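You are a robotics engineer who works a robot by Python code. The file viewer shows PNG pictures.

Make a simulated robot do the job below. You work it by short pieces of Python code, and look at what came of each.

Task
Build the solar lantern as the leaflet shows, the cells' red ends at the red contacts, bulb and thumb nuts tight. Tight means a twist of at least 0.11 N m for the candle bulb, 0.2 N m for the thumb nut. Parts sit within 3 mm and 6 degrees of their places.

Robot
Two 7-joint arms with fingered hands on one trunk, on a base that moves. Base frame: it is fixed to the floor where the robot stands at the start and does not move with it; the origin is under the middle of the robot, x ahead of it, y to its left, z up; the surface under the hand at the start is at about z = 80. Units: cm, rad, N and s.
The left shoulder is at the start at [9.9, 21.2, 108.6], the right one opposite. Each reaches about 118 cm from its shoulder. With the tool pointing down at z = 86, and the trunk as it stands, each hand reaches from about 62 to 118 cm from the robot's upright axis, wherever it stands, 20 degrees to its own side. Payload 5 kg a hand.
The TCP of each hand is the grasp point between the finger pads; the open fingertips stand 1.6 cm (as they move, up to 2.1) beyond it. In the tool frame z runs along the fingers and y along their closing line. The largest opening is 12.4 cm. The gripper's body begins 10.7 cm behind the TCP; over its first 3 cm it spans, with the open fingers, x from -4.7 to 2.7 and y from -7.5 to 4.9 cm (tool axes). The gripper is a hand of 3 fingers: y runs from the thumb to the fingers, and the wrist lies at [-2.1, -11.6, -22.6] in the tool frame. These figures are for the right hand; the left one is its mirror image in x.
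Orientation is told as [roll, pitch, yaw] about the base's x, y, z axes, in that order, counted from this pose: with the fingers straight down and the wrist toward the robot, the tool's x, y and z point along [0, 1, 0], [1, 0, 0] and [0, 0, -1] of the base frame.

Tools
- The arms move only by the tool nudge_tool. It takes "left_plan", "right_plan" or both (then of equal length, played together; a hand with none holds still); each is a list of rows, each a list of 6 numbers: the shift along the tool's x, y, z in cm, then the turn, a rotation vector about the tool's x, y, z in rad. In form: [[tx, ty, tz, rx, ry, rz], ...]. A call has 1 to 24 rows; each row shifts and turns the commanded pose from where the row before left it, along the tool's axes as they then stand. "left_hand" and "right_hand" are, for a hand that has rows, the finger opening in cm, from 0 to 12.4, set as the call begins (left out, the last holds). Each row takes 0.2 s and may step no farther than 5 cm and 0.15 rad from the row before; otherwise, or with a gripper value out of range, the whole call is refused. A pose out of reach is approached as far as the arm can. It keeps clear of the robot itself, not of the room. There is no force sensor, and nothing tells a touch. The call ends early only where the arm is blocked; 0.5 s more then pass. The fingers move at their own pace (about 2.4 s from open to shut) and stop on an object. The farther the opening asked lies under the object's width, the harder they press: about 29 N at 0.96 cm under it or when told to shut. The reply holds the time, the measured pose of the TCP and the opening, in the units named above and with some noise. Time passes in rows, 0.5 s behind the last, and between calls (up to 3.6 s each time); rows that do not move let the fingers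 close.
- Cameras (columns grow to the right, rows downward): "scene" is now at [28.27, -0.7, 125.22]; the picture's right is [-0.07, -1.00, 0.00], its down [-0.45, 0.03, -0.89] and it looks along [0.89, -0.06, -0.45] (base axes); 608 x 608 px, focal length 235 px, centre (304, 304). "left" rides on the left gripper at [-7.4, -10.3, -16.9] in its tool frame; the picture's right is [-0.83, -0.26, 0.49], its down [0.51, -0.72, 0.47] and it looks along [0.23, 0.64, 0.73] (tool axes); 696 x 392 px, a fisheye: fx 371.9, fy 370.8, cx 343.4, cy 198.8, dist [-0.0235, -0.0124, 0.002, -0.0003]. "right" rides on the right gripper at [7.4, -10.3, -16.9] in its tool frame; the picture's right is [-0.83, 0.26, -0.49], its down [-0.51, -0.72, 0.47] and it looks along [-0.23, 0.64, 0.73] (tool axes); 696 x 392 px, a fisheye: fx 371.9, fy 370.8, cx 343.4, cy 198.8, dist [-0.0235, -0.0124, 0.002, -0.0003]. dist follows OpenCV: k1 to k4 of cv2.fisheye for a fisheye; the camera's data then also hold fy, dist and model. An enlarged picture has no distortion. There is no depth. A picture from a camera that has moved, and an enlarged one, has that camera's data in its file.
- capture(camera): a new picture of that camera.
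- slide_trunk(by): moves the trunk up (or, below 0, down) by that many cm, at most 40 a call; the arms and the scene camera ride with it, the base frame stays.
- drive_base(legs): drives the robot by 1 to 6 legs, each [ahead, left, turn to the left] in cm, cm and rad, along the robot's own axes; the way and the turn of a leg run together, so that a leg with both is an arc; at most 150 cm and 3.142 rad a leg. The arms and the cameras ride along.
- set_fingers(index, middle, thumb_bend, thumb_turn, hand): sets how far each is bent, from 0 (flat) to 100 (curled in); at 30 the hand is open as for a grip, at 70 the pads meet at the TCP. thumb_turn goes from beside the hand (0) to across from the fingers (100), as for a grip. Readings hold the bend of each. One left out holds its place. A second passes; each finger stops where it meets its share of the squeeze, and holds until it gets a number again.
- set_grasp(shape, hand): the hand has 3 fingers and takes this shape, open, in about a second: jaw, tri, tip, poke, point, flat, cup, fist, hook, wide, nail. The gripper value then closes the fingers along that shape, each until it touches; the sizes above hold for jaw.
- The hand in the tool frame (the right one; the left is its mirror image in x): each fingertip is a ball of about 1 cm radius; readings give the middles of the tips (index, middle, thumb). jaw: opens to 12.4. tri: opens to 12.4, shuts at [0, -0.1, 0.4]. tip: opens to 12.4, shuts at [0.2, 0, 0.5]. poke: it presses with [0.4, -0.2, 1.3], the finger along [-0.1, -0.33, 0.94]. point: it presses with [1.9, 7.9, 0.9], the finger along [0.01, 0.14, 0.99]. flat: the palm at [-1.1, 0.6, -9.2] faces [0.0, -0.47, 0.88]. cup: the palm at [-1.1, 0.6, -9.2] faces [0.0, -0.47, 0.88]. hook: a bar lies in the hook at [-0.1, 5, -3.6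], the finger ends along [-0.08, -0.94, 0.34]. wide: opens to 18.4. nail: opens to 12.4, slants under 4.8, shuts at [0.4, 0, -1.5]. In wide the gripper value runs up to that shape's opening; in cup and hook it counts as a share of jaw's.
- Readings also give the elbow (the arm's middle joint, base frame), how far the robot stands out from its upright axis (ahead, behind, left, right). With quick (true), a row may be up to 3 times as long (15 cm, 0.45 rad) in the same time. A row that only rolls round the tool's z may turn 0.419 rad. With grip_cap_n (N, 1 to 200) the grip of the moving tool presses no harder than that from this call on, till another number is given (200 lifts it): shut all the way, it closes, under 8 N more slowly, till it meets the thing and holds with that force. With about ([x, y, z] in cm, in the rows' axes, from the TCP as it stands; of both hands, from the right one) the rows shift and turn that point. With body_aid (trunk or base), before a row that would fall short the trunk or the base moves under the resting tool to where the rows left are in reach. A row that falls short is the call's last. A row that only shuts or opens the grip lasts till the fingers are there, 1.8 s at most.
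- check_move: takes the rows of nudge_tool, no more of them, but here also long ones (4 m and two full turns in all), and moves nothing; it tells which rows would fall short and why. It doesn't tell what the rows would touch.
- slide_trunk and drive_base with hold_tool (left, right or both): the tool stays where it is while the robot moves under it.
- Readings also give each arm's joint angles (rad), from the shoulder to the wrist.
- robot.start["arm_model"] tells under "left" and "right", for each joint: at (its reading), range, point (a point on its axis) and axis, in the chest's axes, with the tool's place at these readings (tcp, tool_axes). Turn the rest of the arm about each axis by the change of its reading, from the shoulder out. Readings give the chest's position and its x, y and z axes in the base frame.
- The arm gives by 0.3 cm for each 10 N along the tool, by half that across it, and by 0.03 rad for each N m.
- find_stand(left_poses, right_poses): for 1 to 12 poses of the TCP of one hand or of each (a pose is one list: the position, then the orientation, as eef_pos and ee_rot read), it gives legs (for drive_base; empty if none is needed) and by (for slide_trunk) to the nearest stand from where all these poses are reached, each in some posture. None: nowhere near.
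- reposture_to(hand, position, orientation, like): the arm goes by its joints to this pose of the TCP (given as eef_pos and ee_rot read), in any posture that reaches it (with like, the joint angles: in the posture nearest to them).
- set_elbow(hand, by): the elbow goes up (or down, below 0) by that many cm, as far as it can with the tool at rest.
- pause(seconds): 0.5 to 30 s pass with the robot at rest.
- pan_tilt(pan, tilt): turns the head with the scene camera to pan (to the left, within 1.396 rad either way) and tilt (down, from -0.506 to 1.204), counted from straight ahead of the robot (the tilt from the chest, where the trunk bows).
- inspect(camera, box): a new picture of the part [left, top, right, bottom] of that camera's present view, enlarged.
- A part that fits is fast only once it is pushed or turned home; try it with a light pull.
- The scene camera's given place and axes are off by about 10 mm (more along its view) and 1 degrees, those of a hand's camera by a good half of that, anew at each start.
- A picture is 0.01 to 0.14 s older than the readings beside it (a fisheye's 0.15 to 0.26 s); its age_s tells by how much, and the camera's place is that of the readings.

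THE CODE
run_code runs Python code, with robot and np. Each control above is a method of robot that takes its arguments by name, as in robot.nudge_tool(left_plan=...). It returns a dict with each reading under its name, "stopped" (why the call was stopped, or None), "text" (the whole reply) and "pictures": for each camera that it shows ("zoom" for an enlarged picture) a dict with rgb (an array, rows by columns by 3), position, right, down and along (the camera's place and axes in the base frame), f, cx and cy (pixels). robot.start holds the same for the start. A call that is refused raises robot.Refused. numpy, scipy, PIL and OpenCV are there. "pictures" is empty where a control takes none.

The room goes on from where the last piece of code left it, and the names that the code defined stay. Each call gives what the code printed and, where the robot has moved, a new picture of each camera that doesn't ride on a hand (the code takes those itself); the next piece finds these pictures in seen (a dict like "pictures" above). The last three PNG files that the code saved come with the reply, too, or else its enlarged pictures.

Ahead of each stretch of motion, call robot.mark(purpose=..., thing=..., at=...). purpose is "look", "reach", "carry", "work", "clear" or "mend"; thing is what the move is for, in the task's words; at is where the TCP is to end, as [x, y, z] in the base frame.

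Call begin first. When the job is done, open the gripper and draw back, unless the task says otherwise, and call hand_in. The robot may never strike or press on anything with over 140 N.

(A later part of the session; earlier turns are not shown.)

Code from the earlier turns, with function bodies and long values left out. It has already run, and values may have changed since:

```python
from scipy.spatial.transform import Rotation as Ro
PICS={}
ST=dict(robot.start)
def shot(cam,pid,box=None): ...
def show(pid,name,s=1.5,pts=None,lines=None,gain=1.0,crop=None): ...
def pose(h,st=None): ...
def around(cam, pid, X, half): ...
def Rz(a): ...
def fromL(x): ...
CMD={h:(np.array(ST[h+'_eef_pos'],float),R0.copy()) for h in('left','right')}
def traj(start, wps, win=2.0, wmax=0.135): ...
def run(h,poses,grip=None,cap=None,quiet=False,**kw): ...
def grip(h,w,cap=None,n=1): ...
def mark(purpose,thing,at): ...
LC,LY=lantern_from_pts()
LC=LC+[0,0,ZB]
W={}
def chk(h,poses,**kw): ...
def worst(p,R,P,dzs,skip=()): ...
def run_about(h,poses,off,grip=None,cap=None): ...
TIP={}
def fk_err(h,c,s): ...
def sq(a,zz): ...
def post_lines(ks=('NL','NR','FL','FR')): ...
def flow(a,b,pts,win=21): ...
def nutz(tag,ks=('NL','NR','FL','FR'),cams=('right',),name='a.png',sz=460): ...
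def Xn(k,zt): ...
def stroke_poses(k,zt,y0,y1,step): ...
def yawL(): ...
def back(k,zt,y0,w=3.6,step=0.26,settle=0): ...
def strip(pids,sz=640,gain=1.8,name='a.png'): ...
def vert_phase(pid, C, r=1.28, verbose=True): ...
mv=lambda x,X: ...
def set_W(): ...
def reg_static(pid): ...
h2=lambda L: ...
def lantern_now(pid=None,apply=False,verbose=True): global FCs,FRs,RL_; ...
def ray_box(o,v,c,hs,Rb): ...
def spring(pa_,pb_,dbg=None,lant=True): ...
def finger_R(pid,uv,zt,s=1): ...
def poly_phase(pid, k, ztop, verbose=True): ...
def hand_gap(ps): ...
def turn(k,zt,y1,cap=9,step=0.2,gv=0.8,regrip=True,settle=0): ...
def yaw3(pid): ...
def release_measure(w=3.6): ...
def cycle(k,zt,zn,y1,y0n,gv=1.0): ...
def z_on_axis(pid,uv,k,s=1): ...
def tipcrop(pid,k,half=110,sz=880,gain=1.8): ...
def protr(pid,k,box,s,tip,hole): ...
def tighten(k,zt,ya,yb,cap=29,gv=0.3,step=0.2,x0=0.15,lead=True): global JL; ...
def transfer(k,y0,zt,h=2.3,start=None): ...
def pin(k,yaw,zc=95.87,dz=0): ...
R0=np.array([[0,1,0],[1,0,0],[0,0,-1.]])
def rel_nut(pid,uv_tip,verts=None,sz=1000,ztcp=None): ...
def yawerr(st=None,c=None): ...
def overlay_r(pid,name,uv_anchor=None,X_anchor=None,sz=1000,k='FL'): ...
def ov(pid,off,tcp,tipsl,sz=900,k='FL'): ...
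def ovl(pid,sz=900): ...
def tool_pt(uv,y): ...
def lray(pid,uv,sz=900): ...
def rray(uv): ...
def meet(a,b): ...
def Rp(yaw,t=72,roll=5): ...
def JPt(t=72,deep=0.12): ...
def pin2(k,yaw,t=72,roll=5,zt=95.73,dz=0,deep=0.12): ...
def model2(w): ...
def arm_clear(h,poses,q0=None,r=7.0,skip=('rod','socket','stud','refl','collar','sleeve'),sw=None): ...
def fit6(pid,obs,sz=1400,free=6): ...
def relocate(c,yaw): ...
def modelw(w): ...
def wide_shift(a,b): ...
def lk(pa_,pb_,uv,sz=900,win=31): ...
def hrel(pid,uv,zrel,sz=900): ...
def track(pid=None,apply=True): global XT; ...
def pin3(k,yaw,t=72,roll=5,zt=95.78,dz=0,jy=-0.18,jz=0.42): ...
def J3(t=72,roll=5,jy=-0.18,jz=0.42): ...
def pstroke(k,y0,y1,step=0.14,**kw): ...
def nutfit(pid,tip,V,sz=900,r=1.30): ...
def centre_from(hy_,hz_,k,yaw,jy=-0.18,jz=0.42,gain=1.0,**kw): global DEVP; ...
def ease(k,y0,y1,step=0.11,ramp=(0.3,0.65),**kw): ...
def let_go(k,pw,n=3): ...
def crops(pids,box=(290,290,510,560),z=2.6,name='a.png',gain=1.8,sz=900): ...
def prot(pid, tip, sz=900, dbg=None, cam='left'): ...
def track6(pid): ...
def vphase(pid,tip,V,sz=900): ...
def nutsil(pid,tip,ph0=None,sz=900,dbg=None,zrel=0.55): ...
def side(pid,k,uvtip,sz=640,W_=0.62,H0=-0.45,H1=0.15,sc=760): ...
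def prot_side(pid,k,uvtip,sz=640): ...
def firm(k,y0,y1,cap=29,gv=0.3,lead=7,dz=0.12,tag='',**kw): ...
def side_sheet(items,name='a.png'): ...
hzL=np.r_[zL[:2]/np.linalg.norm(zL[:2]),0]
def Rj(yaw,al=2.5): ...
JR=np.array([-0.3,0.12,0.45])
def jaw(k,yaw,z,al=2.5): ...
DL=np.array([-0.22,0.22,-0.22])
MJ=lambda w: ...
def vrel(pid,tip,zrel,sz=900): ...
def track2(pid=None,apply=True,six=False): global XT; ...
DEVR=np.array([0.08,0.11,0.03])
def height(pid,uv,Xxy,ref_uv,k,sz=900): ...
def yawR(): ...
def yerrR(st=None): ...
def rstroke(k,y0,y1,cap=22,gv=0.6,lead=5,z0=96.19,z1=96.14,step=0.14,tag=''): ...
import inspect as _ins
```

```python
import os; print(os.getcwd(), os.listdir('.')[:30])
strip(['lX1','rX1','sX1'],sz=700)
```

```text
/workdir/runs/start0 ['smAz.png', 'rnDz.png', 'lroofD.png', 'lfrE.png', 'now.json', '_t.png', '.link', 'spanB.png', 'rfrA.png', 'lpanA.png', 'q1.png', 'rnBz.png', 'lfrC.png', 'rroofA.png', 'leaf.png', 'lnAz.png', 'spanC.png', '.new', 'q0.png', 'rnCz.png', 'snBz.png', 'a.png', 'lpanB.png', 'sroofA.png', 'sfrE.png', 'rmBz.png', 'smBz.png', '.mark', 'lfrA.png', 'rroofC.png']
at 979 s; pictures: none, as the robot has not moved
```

View /workdir/runs/start0/a.png

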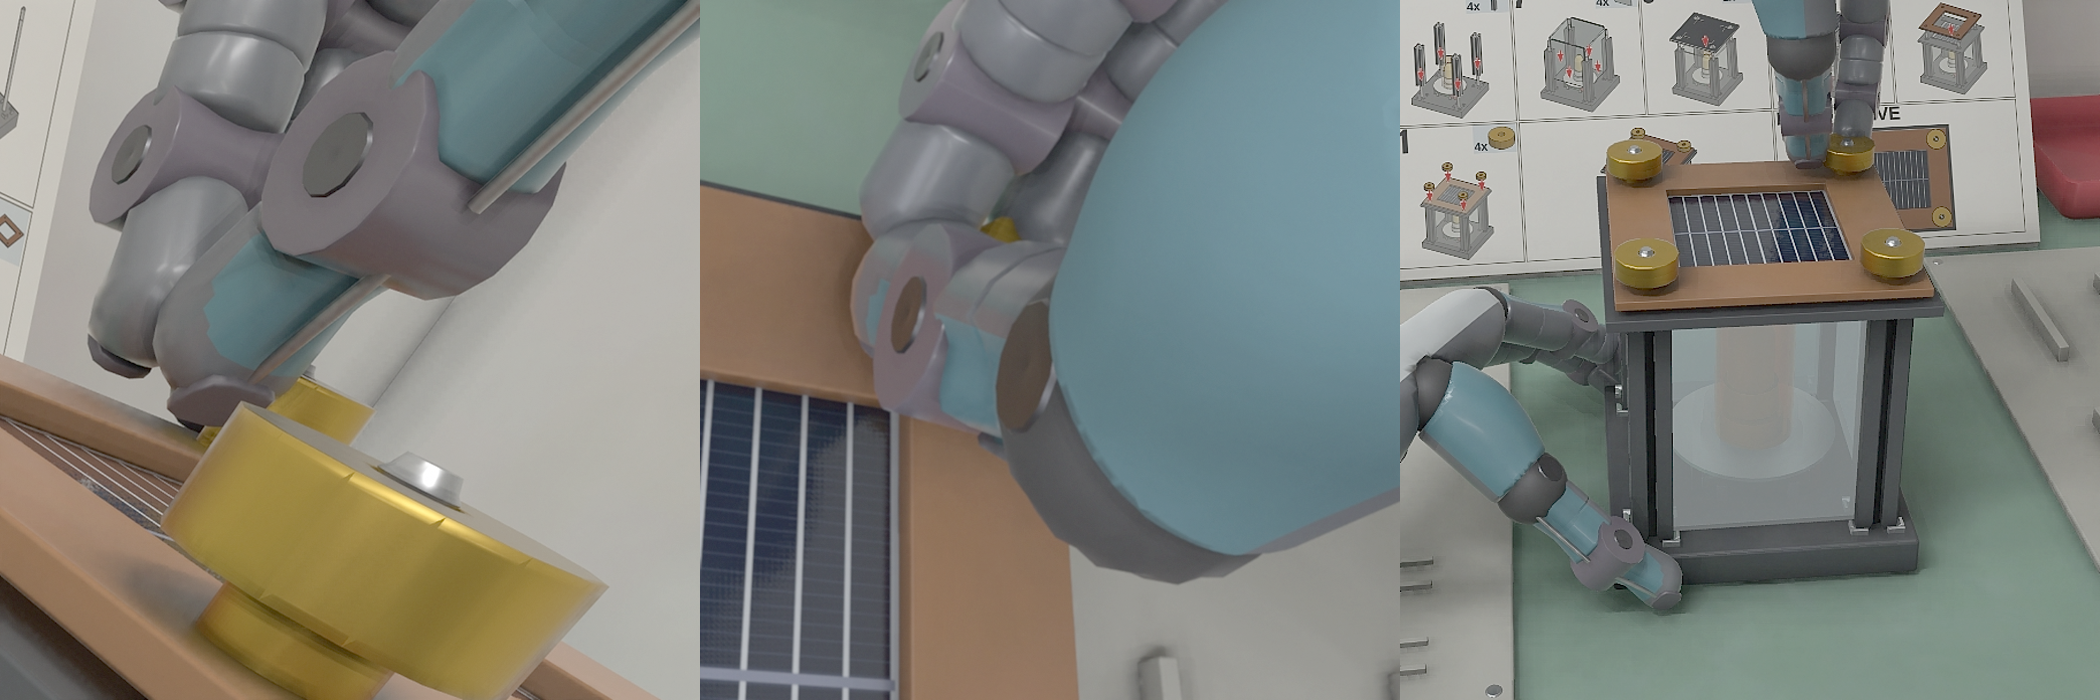

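```python
JR=np.array([-0.1,0.12,0.45])
p0,R_0=CMD['right']
g=jaw('FR',30,96.3)
ps=[(p0+np.array([0.15,0.05,0.1]),R_0),(p0+np.array([0.2,0.05,0.25]),R_0),(p0+np.array([0.2,-0.1,0.35]),R_0)]
ps+=traj(ps[-1],[(g[0]+np.array([0,0,0.15]),Rj(0),0.6),(g[0],g[1],0.6)],win=1.5)
print(len(ps)); chk('right',ps)
mark('mend','thumb nut',g[0])
r=run('right',ps,4.4)
print(ST['right_fingertips'],ST['left_fingertips'])
track2()
for k in ['FR','NR','FL']:
    around('left','lq'+k,np.array([*TIP[k][:2],95.9]),34)
around('right','rqFR',np.array([*TIP['FR'][:2],96.2]),70)
strip(['lqFR','lp0FR','rqFR'],sz=700)
```

```text
11
every row is in reach
right fingertips at the last pose, as now bent (base frame): [[86.5, -10.8, 96.1], [88.3, -12.5, 95.7], [85.4, -12.0, 96.3]]
right t 981.9 pos [ 86.11 -11.92  96.35] err [0.097 0.013 0.08 ] rot err(deg) [-0.024 -0.303 -0.099] w 4.49 stopped None
[[0.8, 3.07, 0.49], [-1.6, 3.18, 0.44], [0.14, -3.15, 0.28]] [[-0.68, 7.31, 0.28], [1.5, 7.48, 0.36], [-0.04, -7.7, -0.05]]
  lantern moved [-0.19 -0.25 -1.89] n 9 med 0.31 tilt [-0.05  0.03]
at 982 s; pictures: scene
```

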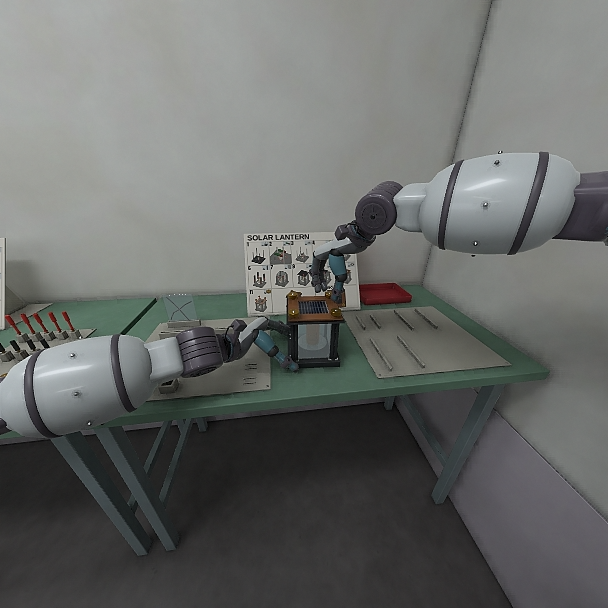

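View /workdir/runs/start0/a.png

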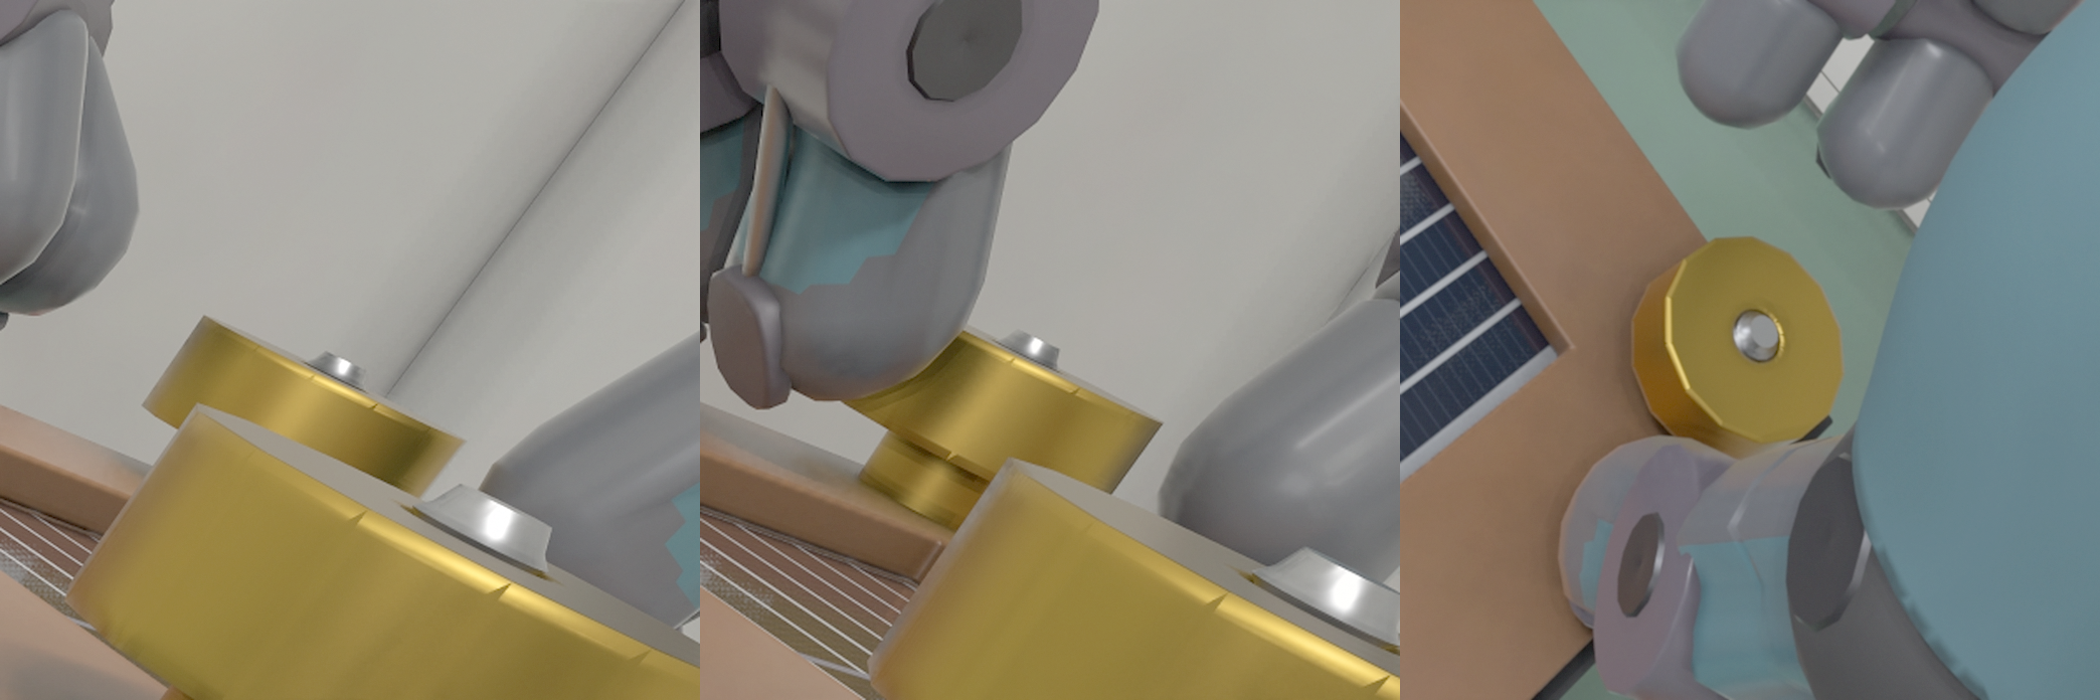

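```python
strip(['lqNR','lqFL','lp0NR','lp0FL'],sz=640,name='b.png')
side_sheet([('lqFR','FR',(314,326),640),('lp0FR','FR',(306,308),640)],name='c.png')
```

```text
at 982 s; pictures: c.png
```

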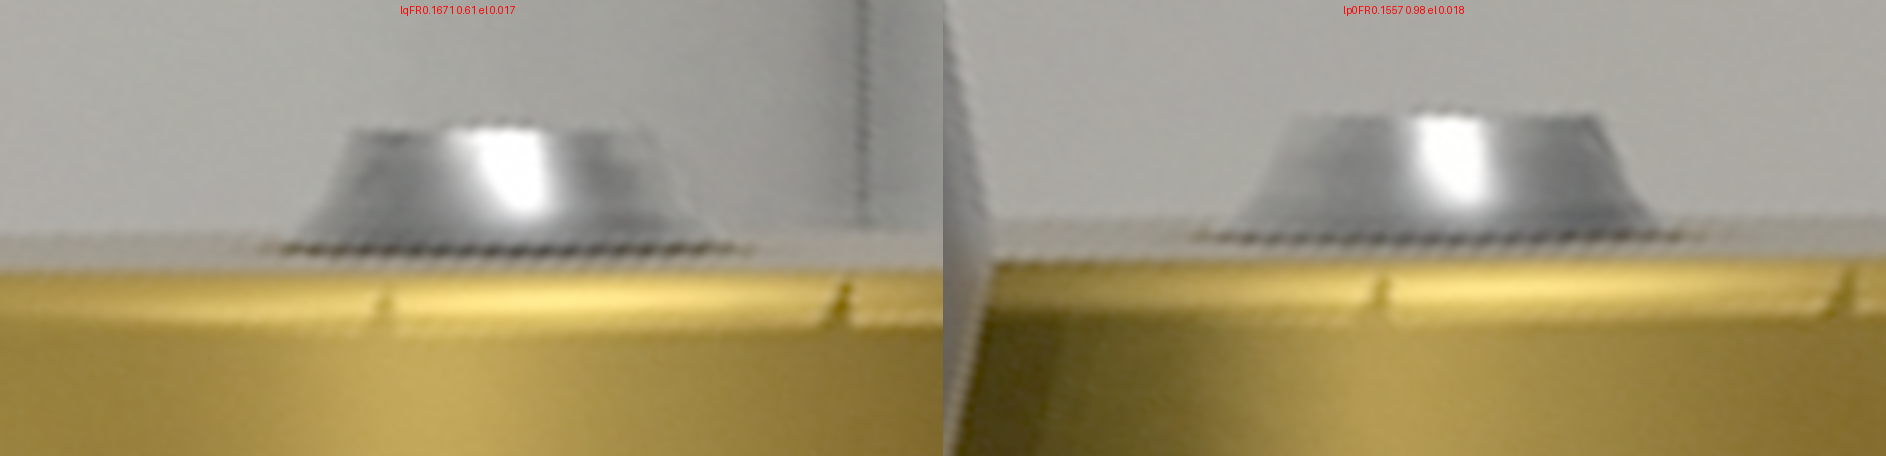

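View /workdir/runs/start0/b.png

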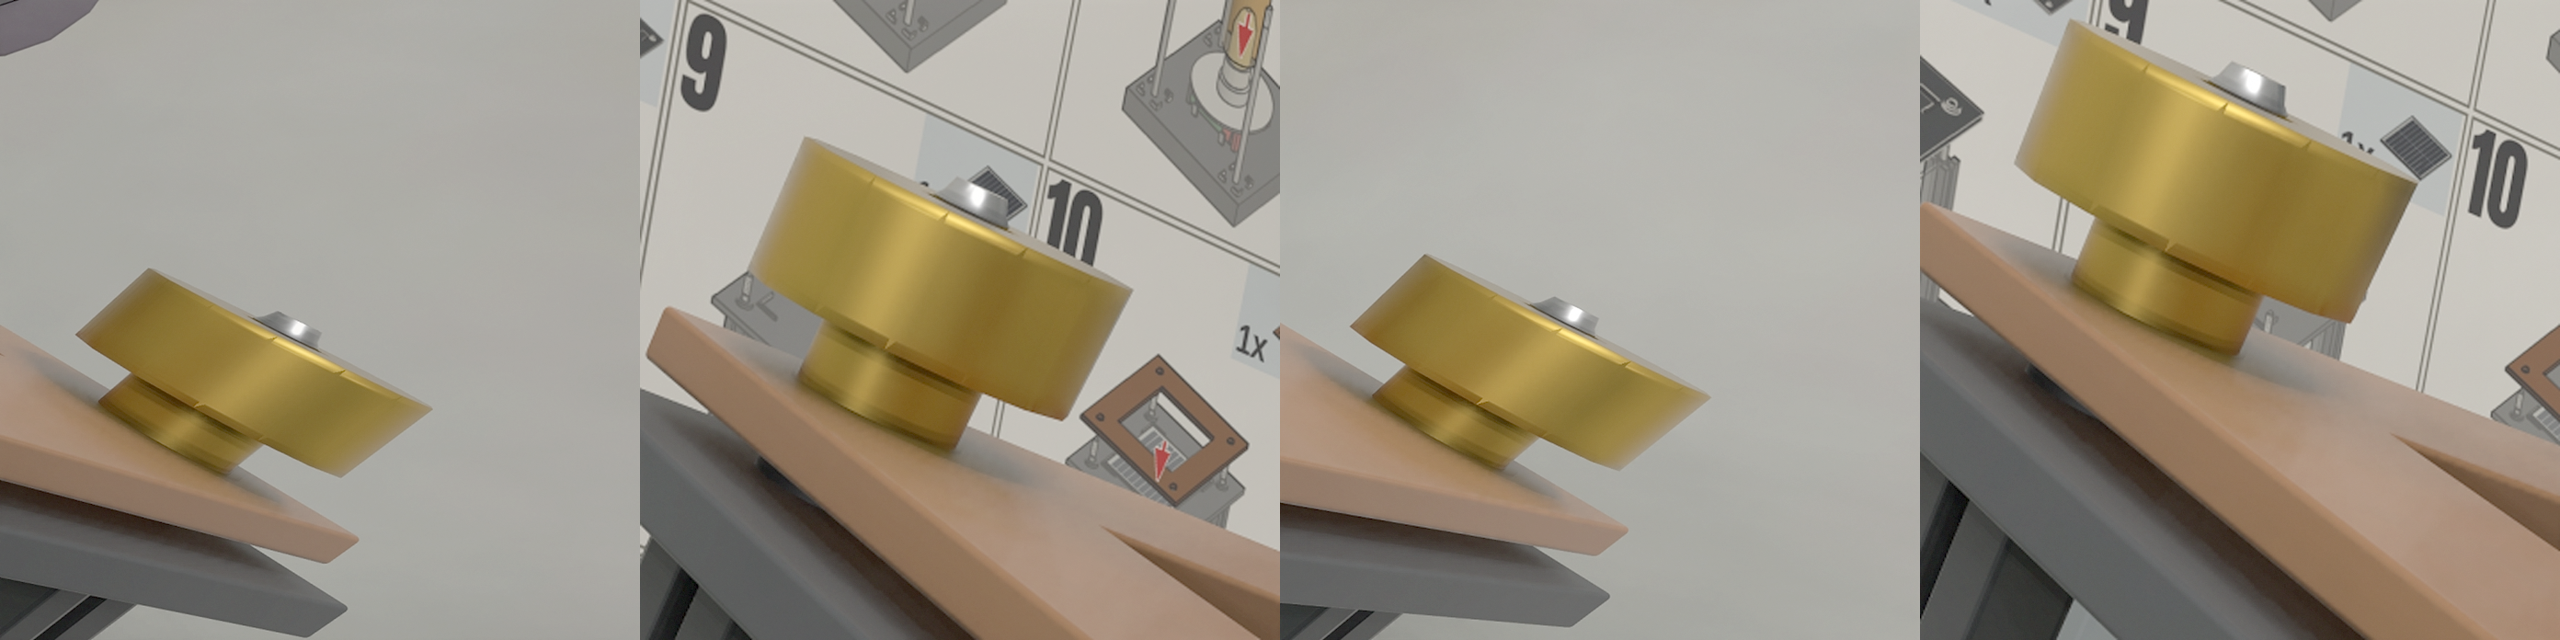

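```python
def multi(cam,pid,X,half,n=4):
    d=around(cam,pid,X,half); box=d.get('box'); acc=d['rgb'].astype(float)
    return d
print({k:(v if k!='rgb' else v.shape) for k,v in PICS['lqFR'].items() if k not in('st',)}.keys(), PICS['lqFR']['rgb'].shape, PICS['lqFR']['f'], PICS['lqFR']['cx'])
around('left','lqNL',np.array([*TIP['NL'][:2],95.9]),55)
strip(['lqNL','lp0NL'],sz=640,name='b.png')
side_sheet([('lqNR','NR',(298,318),640),('lp0NR','NR',(298,304),640),('lqFL','FL',(342,185),640),('lp0FL','FL',(335,72),640),('lqFR','FR',(314,326),640),('lp0FR','FR',(306,308),640)],name='c.png')
```

```text
dict_keys(['position', 'right', 'down', 'along', 'f', 'cx', 'cy', 'age_s', 'rgb', 'cam', 'R', 'pos']) (696, 696, 3) 2219.2 -1103.7
at 982 s; pictures: b.png, c.png
```

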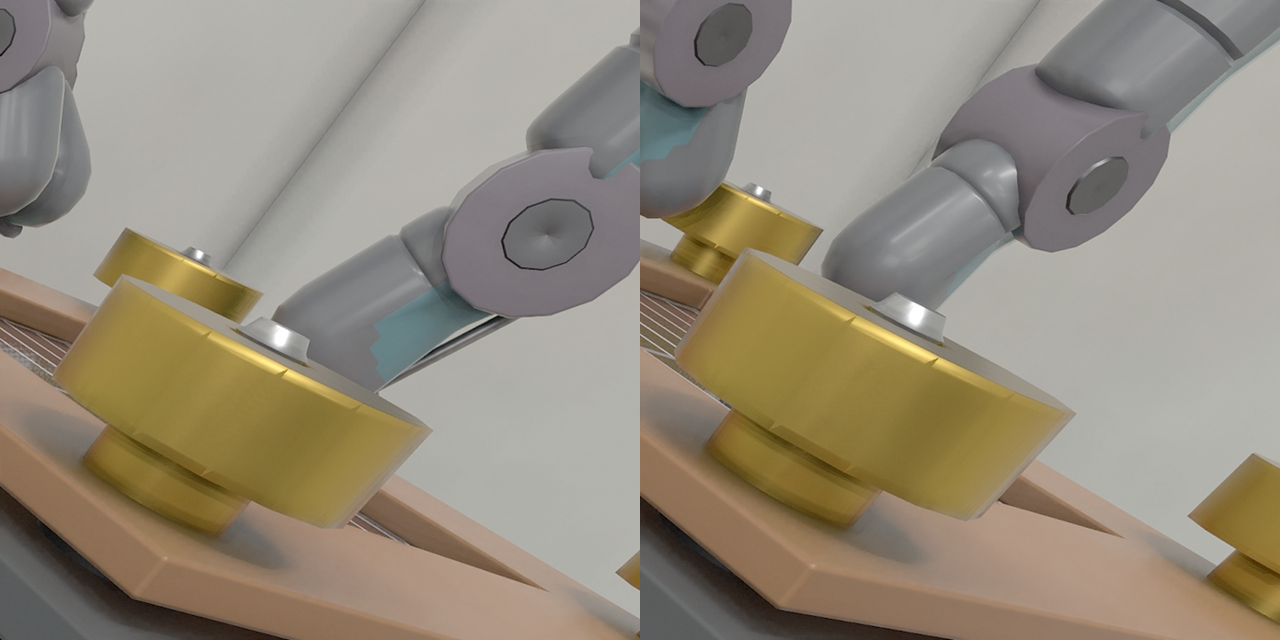

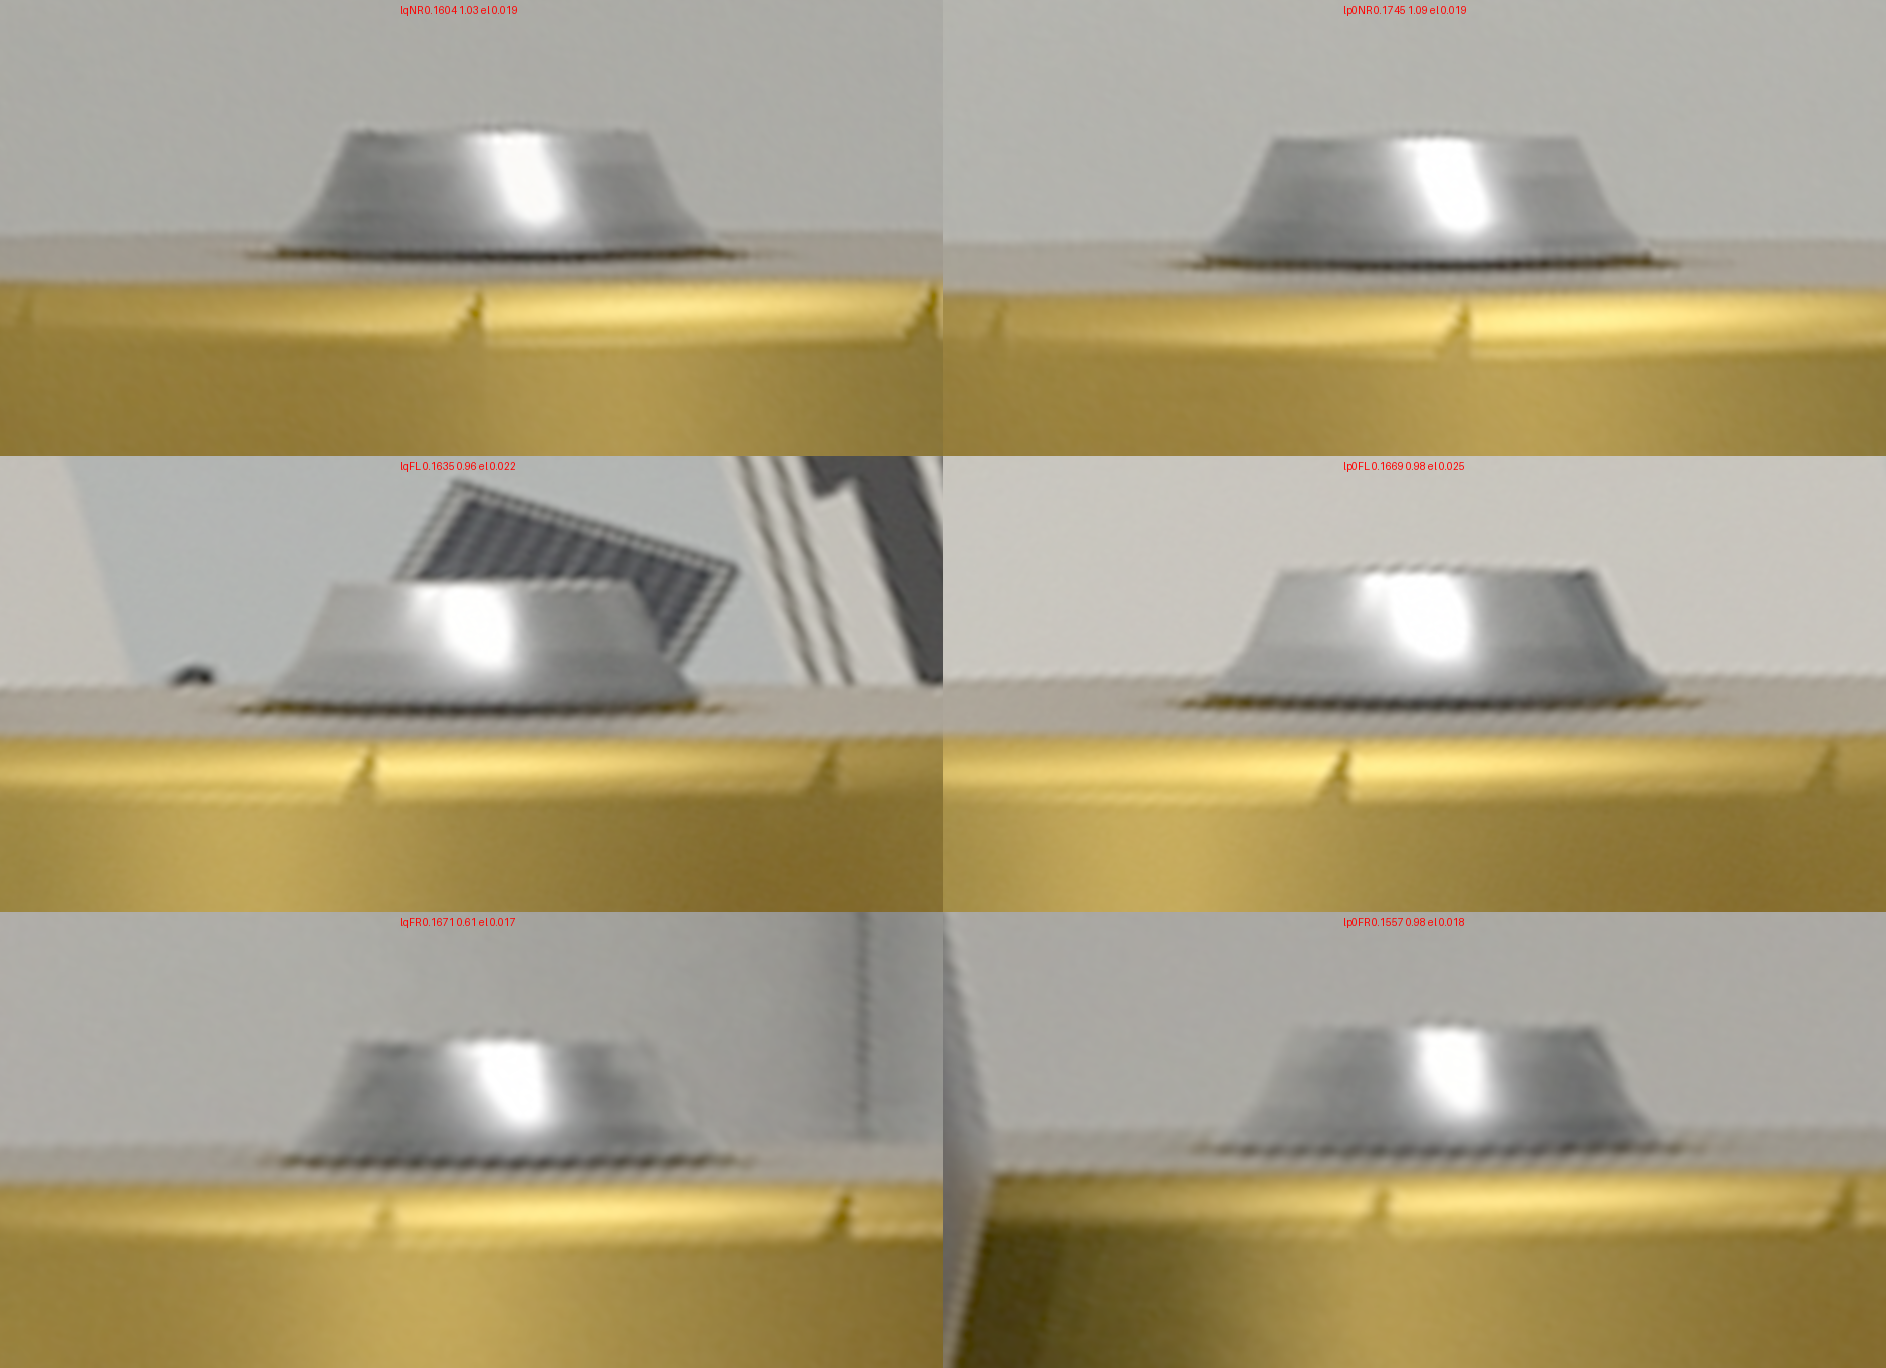

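```python
print(LC,np.degrees(LY),DL,hzL)
def toL(X): 
    d=np.array(X)-LC; c,s=np.cos(LY),np.sin(LY); return np.array([c*d[0]+s*d[1],-s*d[0]+c*d[1],X[2]])
p,R=pose('left')
for t in ST['left_fingertips']: print(toL(p+R@np.array(t)+DL*0).round(2))
print(list(PICS.keys())[-260:])
```

```text
[80.856 -7.324 82.   ] 0.2223871625005958 [-0.22  0.22 -0.22] [ 0.125 -0.992  0.   ]
[ 7.26  5.39 83.32]
[ 7.53  6.59 81.51]
[-7.66  5.1  81.52]
['rF2', 'sF2', 'lF2', 'rFw', 'rF3', 'rG', 'sG', 'lG', 'rH', 'sH', 'lH', 'rI', 'sI', 'lI', 'sT508', 'sT509', 'lJ0', 'rJ', 'sJ', 'lJ', 'sT514', 'sK', 'rK', 'lK', 'sT518', 'sL2', 'sM', 'rM', 'sT522', 'sN', 'lN', 'rN', 'lN2', 'lO0', 'rO', 'sO', 'lO', 'sT531', 'lP0', 'lP1', 'sT534', 'rP', 'lP', 'rQ', 'rQw', 'sT539', 'rR0', 'lR', 'rR1', 'lx543a', 'lx543b', 'sT545', 'lR2', 'rR2', 'lS', 'rS1', 'lx550a', 'lx550b', 'sT552', 'lS2', 'rS2', 'rT', 'sT', 'lU', 'rU1', 'lx559a', 'lx559b', 'sT561', 'lU2', 'rU2', 'sV', 'rV', 'rV2', 'rW', 'rW2', 'lW', 'sT570', 'lY', 'sY', 'rY', 'sT574', 'sT575', 'sT576', 'sT577', 'sT578', 'sT579', 'lx580a', 'lx580b', 'lZ', 'rZ', 'sT584', 'rZ2', 'lx586a', 'lx586b', 'sT588', 'rZ3', 'sT590', 'ltL', 'lx592a', 'lx592b', 'sT594', 'sT595', 'sT596', 'lY2', 'sY2', 'rY2', 'sT600', 'sT601', 'sT602', 'sT603', 'sT604', 'sT605', 'sT606', 'sT607', 'sT608', 'rF_', 'sT610', 'lx611a', 'lx611b', 'sT613', 'sT614', 'sT615', 'sT616', 'sT617', 'sT618', 'sT619', 'sT620', 'sT621', 'sT622', 'sT623', 'sT624', 'sT625', 'rF1', 'sF1', 'lF3', 'sF3', 'rF4', 'lF4', 'lF5', 'rF5', 'rF6', 'rF7', 'rF8', 'lF8', 'sT638', 'sF8', 'rF9', 'sF9', 'lF9', 'sF10', 'lF10', 'rF10', 'lF11', 'rF11', 'lF12', 'rF12', 'lF13', 'rF13', 'lF13w', 'lF14', 'rF14', 'lF14w', 'sF14', 'lF15', 'rF15', 'sK659', 'sK660', 'lF16', 'sF16', 'rF16', 'lF17', 'rF17', 'lF17w', 'sK667', 'lF18', 'rF18',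 'lF18w', 'sF18', 'sF19', 'lF19', 'lF20', 'rF20', 'sK676', 'lF21', 'rF21', 'lF21w', 'sK680', 'lw681', 'lF22', 'rF22', 'sF22', 'sK685', 'lF23', 'lF24', 'rF24', 'lF25', 'rF25', 'lF25w', 'sK692', 'sF25', 'sF26', 'sF27', 'lF27', 'lF28w', 'lF28', 'rF28', 'sF28', 'lF29w', 'lF29', 'lw703', 'lF30', 'sF30', 'rqNL', 'rqNR', 'rqFL', 'rqFR', 'lqFR', 'lqNR', 'sK712', 'lF31', 'lF32w', 'lF32', 'rF32', 'sF32', 'sF33', 'rF33', 'sF34', 'sF35', 'lF34', 'rF34', 'sK724', 'sK725', 'sG1', 'rG1', 'lG1', 'sRef', 'sK730', 'lpNL', 'lpNR', 'lpFL', 'lpFR', 'sK735', 'lG2', 'rG2', 'sG2', 'lp0NL', 'lp0NR', 'lp0FL', 'lp0FR', 'rG3w', 'rG3', 'lG3', 'sG3', 'sK747', 'rX1', 'lX1', 'sX1', 'sK751', 'lqFL', 'lqNL']
at 982 s; pictures: none, as the robot has not moved
```

```python
print(W.keys() if isinstance(W,dict) else type(W))
def modelwL(w): return {k:v*np.array([-1,1,1]) for k,v in modelw(w).items()}
Rc=CMD['left'][1]
yl=np.degrees(np.arctan2(Rc[1,1],Rc[0,1])); print('yaw of closing line',yl, Rc)
Rn=Rz(np.radians(np.degrees(LY)+1.0-yl))@Rc
for yy in [4.45,3.5,2.7,2.0,1.0]:
    p=fromL([0.1,yy,0]); p[2]=82.15
    print(yy,[(k,np.round(v[0],2),v[1]) for k,v in worst(p,Rn,modelwL(13.0),[0],skip=('base','lbase','table'))])
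```

```text
dict_keys(['holdR1', 'holdR2', 'holdL1', 'holdL2', 'paneL3', 'holdL3', 'pholdFL', 'pholdFR', 'pholdNL', 'pholdNR', 'rodNL', 'rodNR', 'rodFL', 'rodFR', 'socket', 'stud', 'leaflet', 'refl', 'collar', 'sleeveL', 'pFR', 'pFL', 'pNR', 'pNL', 'glF', 'glL', 'glR', 'glN', 'roof', 'railP', 'redtray', 'railP2', 'railA', 'railB', 'nutOnNR', 'nutOnFL', 'nutOnFR', 'base', 'nutOnNL', 'frame'])
yaw of closing line 2.3735023938931574 [[ 0.054  0.995  0.088]
 [ 0.579  0.041 -0.814]
 [-0.814  0.095 -0.574]]
4.45 [('iprox', np.float64(0.36), 'pFL'), ('tdist', np.float64(0.56), 'pNL'), ('itip', np.float64(0.63), 'pFL')]
3.5 [('iprox', np.float64(-0.31), 'pFL'), ('tdist', np.float64(0.44), 'pNL'), ('idist', np.float64(0.7), 'pFL')]
2.7 [('iprox', np.float64(-0.65), 'pFL'), ('tdist', np.float64(0.19), 'pNL'), ('mprox', np.float64(0.29), 'pFL')]
2.0 [('iprox', np.float64(-0.6), 'pFL'), ('tdist', np.float64(-0.27), 'pNL'), ('mprox', np.float64(-0.12), 'pFL')]
1.0 [('tdist', np.float64(-0.61), 'pNL'), ('iprox', np.float64(-0.56), 'pFL'), ('mprox', np.float64(-0.46), 'pFL')]
at 982 s; pictures: none, as the robot has not moved
```

```python
for dy in [-8,-5,-2,1,4]:
    Rn=Rz(np.radians(np.degrees(LY)+dy-yl))@Rc
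    for yy in [4.0,3.5,3.0]:
        p=fromL([0.0,yy,0]); p[2]=82.15
        t=[toL(p+Rn@np.array(x)).round(1) for x in ([-0.8,7.2,0.3],[1.5,7.5,0.3],[0,-7.5,0])]
        print(dy,yy,[(k,float(np.round(v[0],2)),v[1]) for k,v in worst(p,Rn,modelwL(13.0),[0],skip=('base','lbase','table'))],t[1],t[2])
```

```text
-8 4.0 [('iprox', -0.36, 'pFL'), ('tdist', 0.54, 'pNL'), ('ttip', 0.7, 'pNL')] [ 7.6  3.6 81.5] [-7.4  5.  81.4]
-8 3.5 [('iprox', -0.41, 'pFL'), ('mprox', 0.35, 'pFL'), ('tdist', 0.39, 'pNL')] [ 7.6  3.1 81.5] [-7.4  4.5 81.4]
-8 3.0 [('iprox', -0.41, 'pFL'), ('mprox', 0.08, 'pFL'), ('tdist', 0.27, 'pNL')] [ 7.6  2.6 81.5] [-7.4  4.  81.4]
-5 4.0 [('iprox', -0.23, 'pFL'), ('tdist', 0.6, 'pNL'), ('idist', 0.67, 'pFL')] [ 7.6  4.  81.5] [-7.4  4.7 81.4]
-5 3.5 [('iprox', -0.44, 'pFL'), ('tdist', 0.4, 'pNL'), ('mprox', 0.56, 'pFL')] [ 7.6  3.5 81.5] [-7.4  4.2 81.4]
-5 3.0 [('iprox', -0.51, 'pFL'), ('mprox', 0.13, 'pFL'), ('tdist', 0.36, 'pNL')] [ 7.6  3.  81.5] [-7.4  3.7 81.4]
-2 4.0 [('iprox', -0.21, 'pFL'), ('tdist', 0.53, 'pNL'), ('idist', 0.61, 'pFL')] [ 7.6  4.4 81.5] [-7.5  4.3 81.4]
-2 3.5 [('iprox', -0.44, 'pFL'), ('tdist', 0.51, 'pNL'), ('idist', 0.68, 'pFL')] [ 7.6  3.9 81.5] [-7.5  3.8 81.4]
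-2 3.0 [('iprox', -0.62, 'pFL'), ('tdist', 0.26, 'pNL'), ('mprox', 0.33, 'pFL')] [ 7.6  3.4 81.5] [-7.5  3.3 81.4]
1 4.0 [('iprox', -0.07, 'pFL'), ('idist', 0.56, 'pFL'), ('tdist', 0.61, 'pNL')] [ 7.6  4.8 81.5] [-7.5  3.9 81.4]
1 3.5 [('iprox', -0.41, 'pFL'), ('tdist', 0.5, 'pNL'), ('idist', 0.6, 'pFL')] [ 7.6  4.3 81.5] [-7.5  3.4 81.4]
1 3.0 [('iprox', -0.64, 'pFL'), ('tdist', 0.34, 'pNL'), ('mprox', 0.51, 'pFL')] [ 7.6  3.8 81.5] [-7.5  2.9 81.4]
4 4.0 [('iprox', 0.21, 'pFL'), ('idist', 0.54, 'pFL'), ('itip', 0.57, 'pFL')] [ 7.5  5.1 81.5] [-7.4  3.5 81.4]
4 3.5 [('iprox', -0.17, 'pFL'), ('tdist', 0.47, 'pNL'), ('idist', 0.54, 'pFL')] [ 7.5  4.6 81.5] [-7.4  3.  81.4]
4 3.0 [('iprox', -0.52, 'pFL'), ('tdist', 0.24, 'pNL'), ('mprox', 0.48, 'pFL')] [ 7.5  4.1 81.5] [-7.4  2.5 81.4]
at 982 s; pictures: none, as the robot has not moved
```

```python
Rn=Rz(np.radians(np.degrees(LY)+1.5-yl))@Rc
p=fromL([0.1,4.15,0]); p[2]=82.15
print(p-DL, CMD['left'][0], fk_err('left',CMD['left'],ST))
ps=[CMD['left']]*2+traj(CMD['left'],[(p-DL,Rn,0.7)],win=1.5)
chk('left',ps)
mark('mend','base',p)
r=run('left',ps,14.6)
track2()
p,R=pose('left')
for t in ST['left_fingertips']: print(toL(p+R@np.array(t)).round(2))
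around('scene','sX2',np.array([*LC[:2],85]),50); shot('left','lX2')
strip(['sX2'],sz=900,name='b.png'); show('lX2','c.png',s=2,gain=1.8)
```

```text
[81.159 -3.393 82.37 ] [80.825 -2.113 82.39 ] (array([ 0.091,  0.401, -0.245]), array([-0.247, -0.132,  1.401]))
every row is in reach
left fingertips at the last pose, as now bent (base frame): [[88.3, -3.6, 83.3], [88.7, -2.4, 81.5], [73.4, -3.7, 81.5]]
left t 984.4 pos [81.21 -3.39 81.98] err [ 0.051  0.003 -0.39 ] rot err(deg) [-0.007 -0.177  0.912] w 14.54 stopped None
  lantern moved [ 0.   -0.   -0.03] n 9 med 0.22 tilt [-0.04  0.04]
[ 8.5   4.14 83.65]
[ 8.61  5.24 81.71]
[-8.07  3.9  81.41]
at 984 s; pictures: scene, b.png, c.png
```

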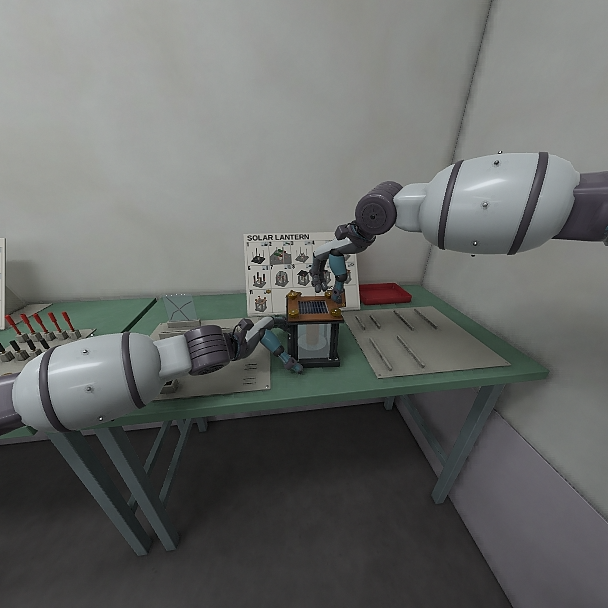

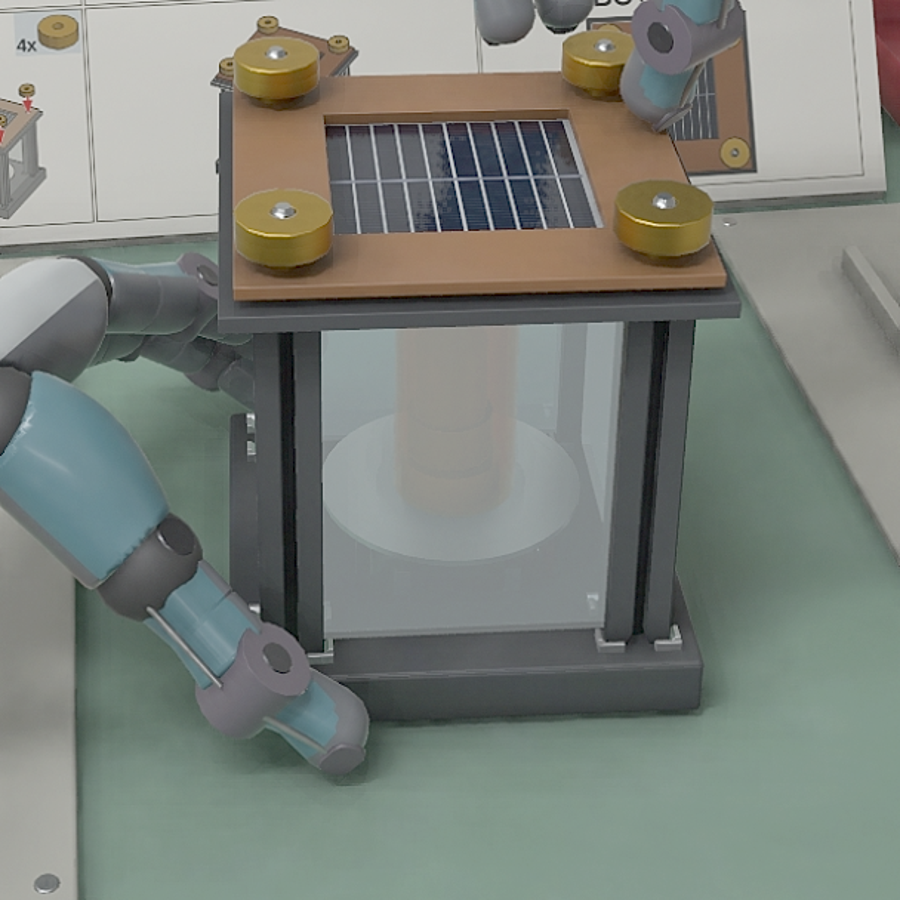

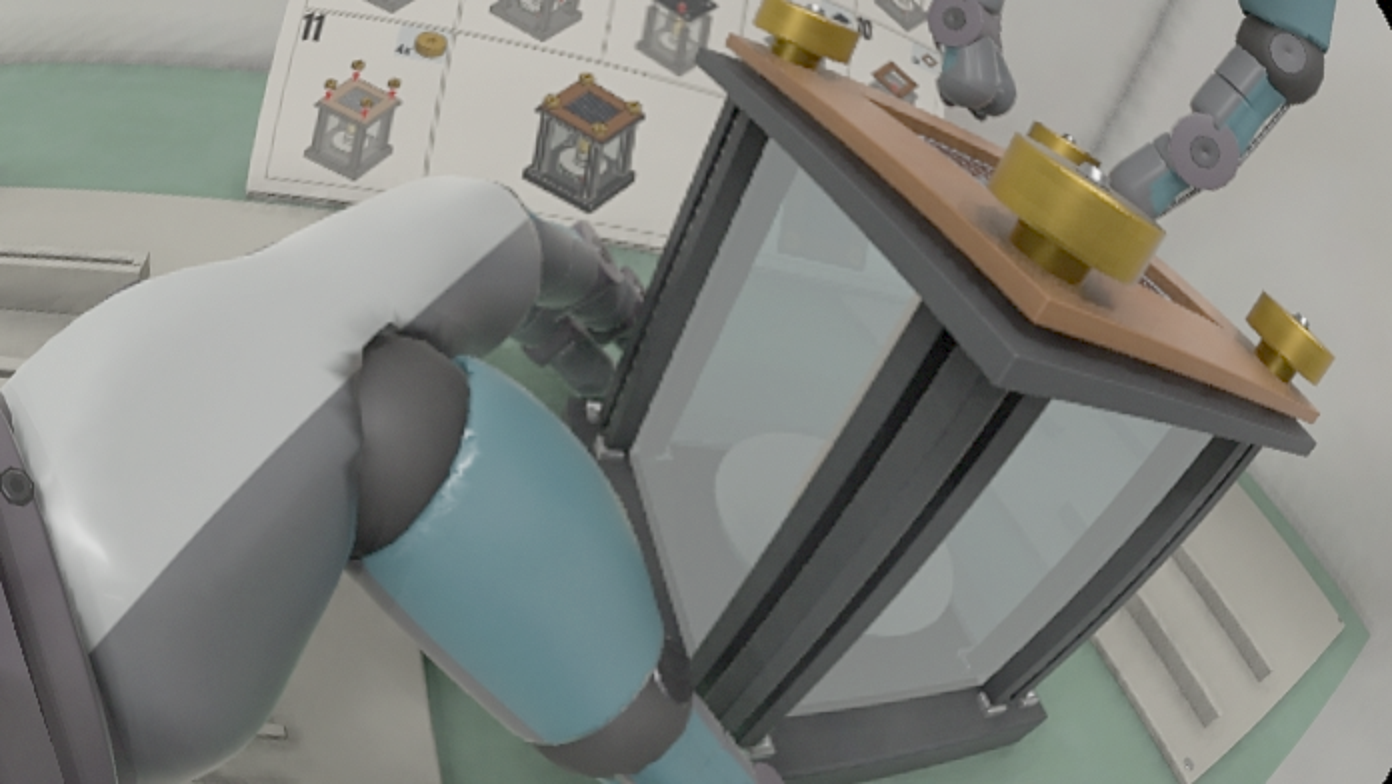

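```python
mark('work','base',CMD['left'][0])
grip('left',12.6,cap=20,n=2)
track2()
p,R=pose('left')
for t in ST['left_fingertips']: print(toL(p+R@np.array(t)).round(2))
around('right','rY1',np.array([*TIP['FR'][:2],96.2]),70); around('left','lY1',np.array([*TIP['FR'][:2],95.9]),34)
strip(['lY1','rY1'],sz=900,name='b.png')
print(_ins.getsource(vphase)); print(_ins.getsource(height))
```

```text
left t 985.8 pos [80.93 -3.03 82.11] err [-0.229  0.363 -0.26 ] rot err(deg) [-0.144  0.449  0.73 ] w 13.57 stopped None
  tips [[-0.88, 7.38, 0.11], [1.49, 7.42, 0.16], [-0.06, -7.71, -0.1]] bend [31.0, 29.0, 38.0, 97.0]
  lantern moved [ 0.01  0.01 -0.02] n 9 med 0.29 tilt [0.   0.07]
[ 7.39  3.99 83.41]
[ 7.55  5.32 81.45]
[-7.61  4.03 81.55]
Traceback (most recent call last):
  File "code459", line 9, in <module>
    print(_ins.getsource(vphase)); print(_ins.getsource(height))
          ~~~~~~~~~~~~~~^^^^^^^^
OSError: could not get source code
at 986 s; pictures: scene, b.png
```

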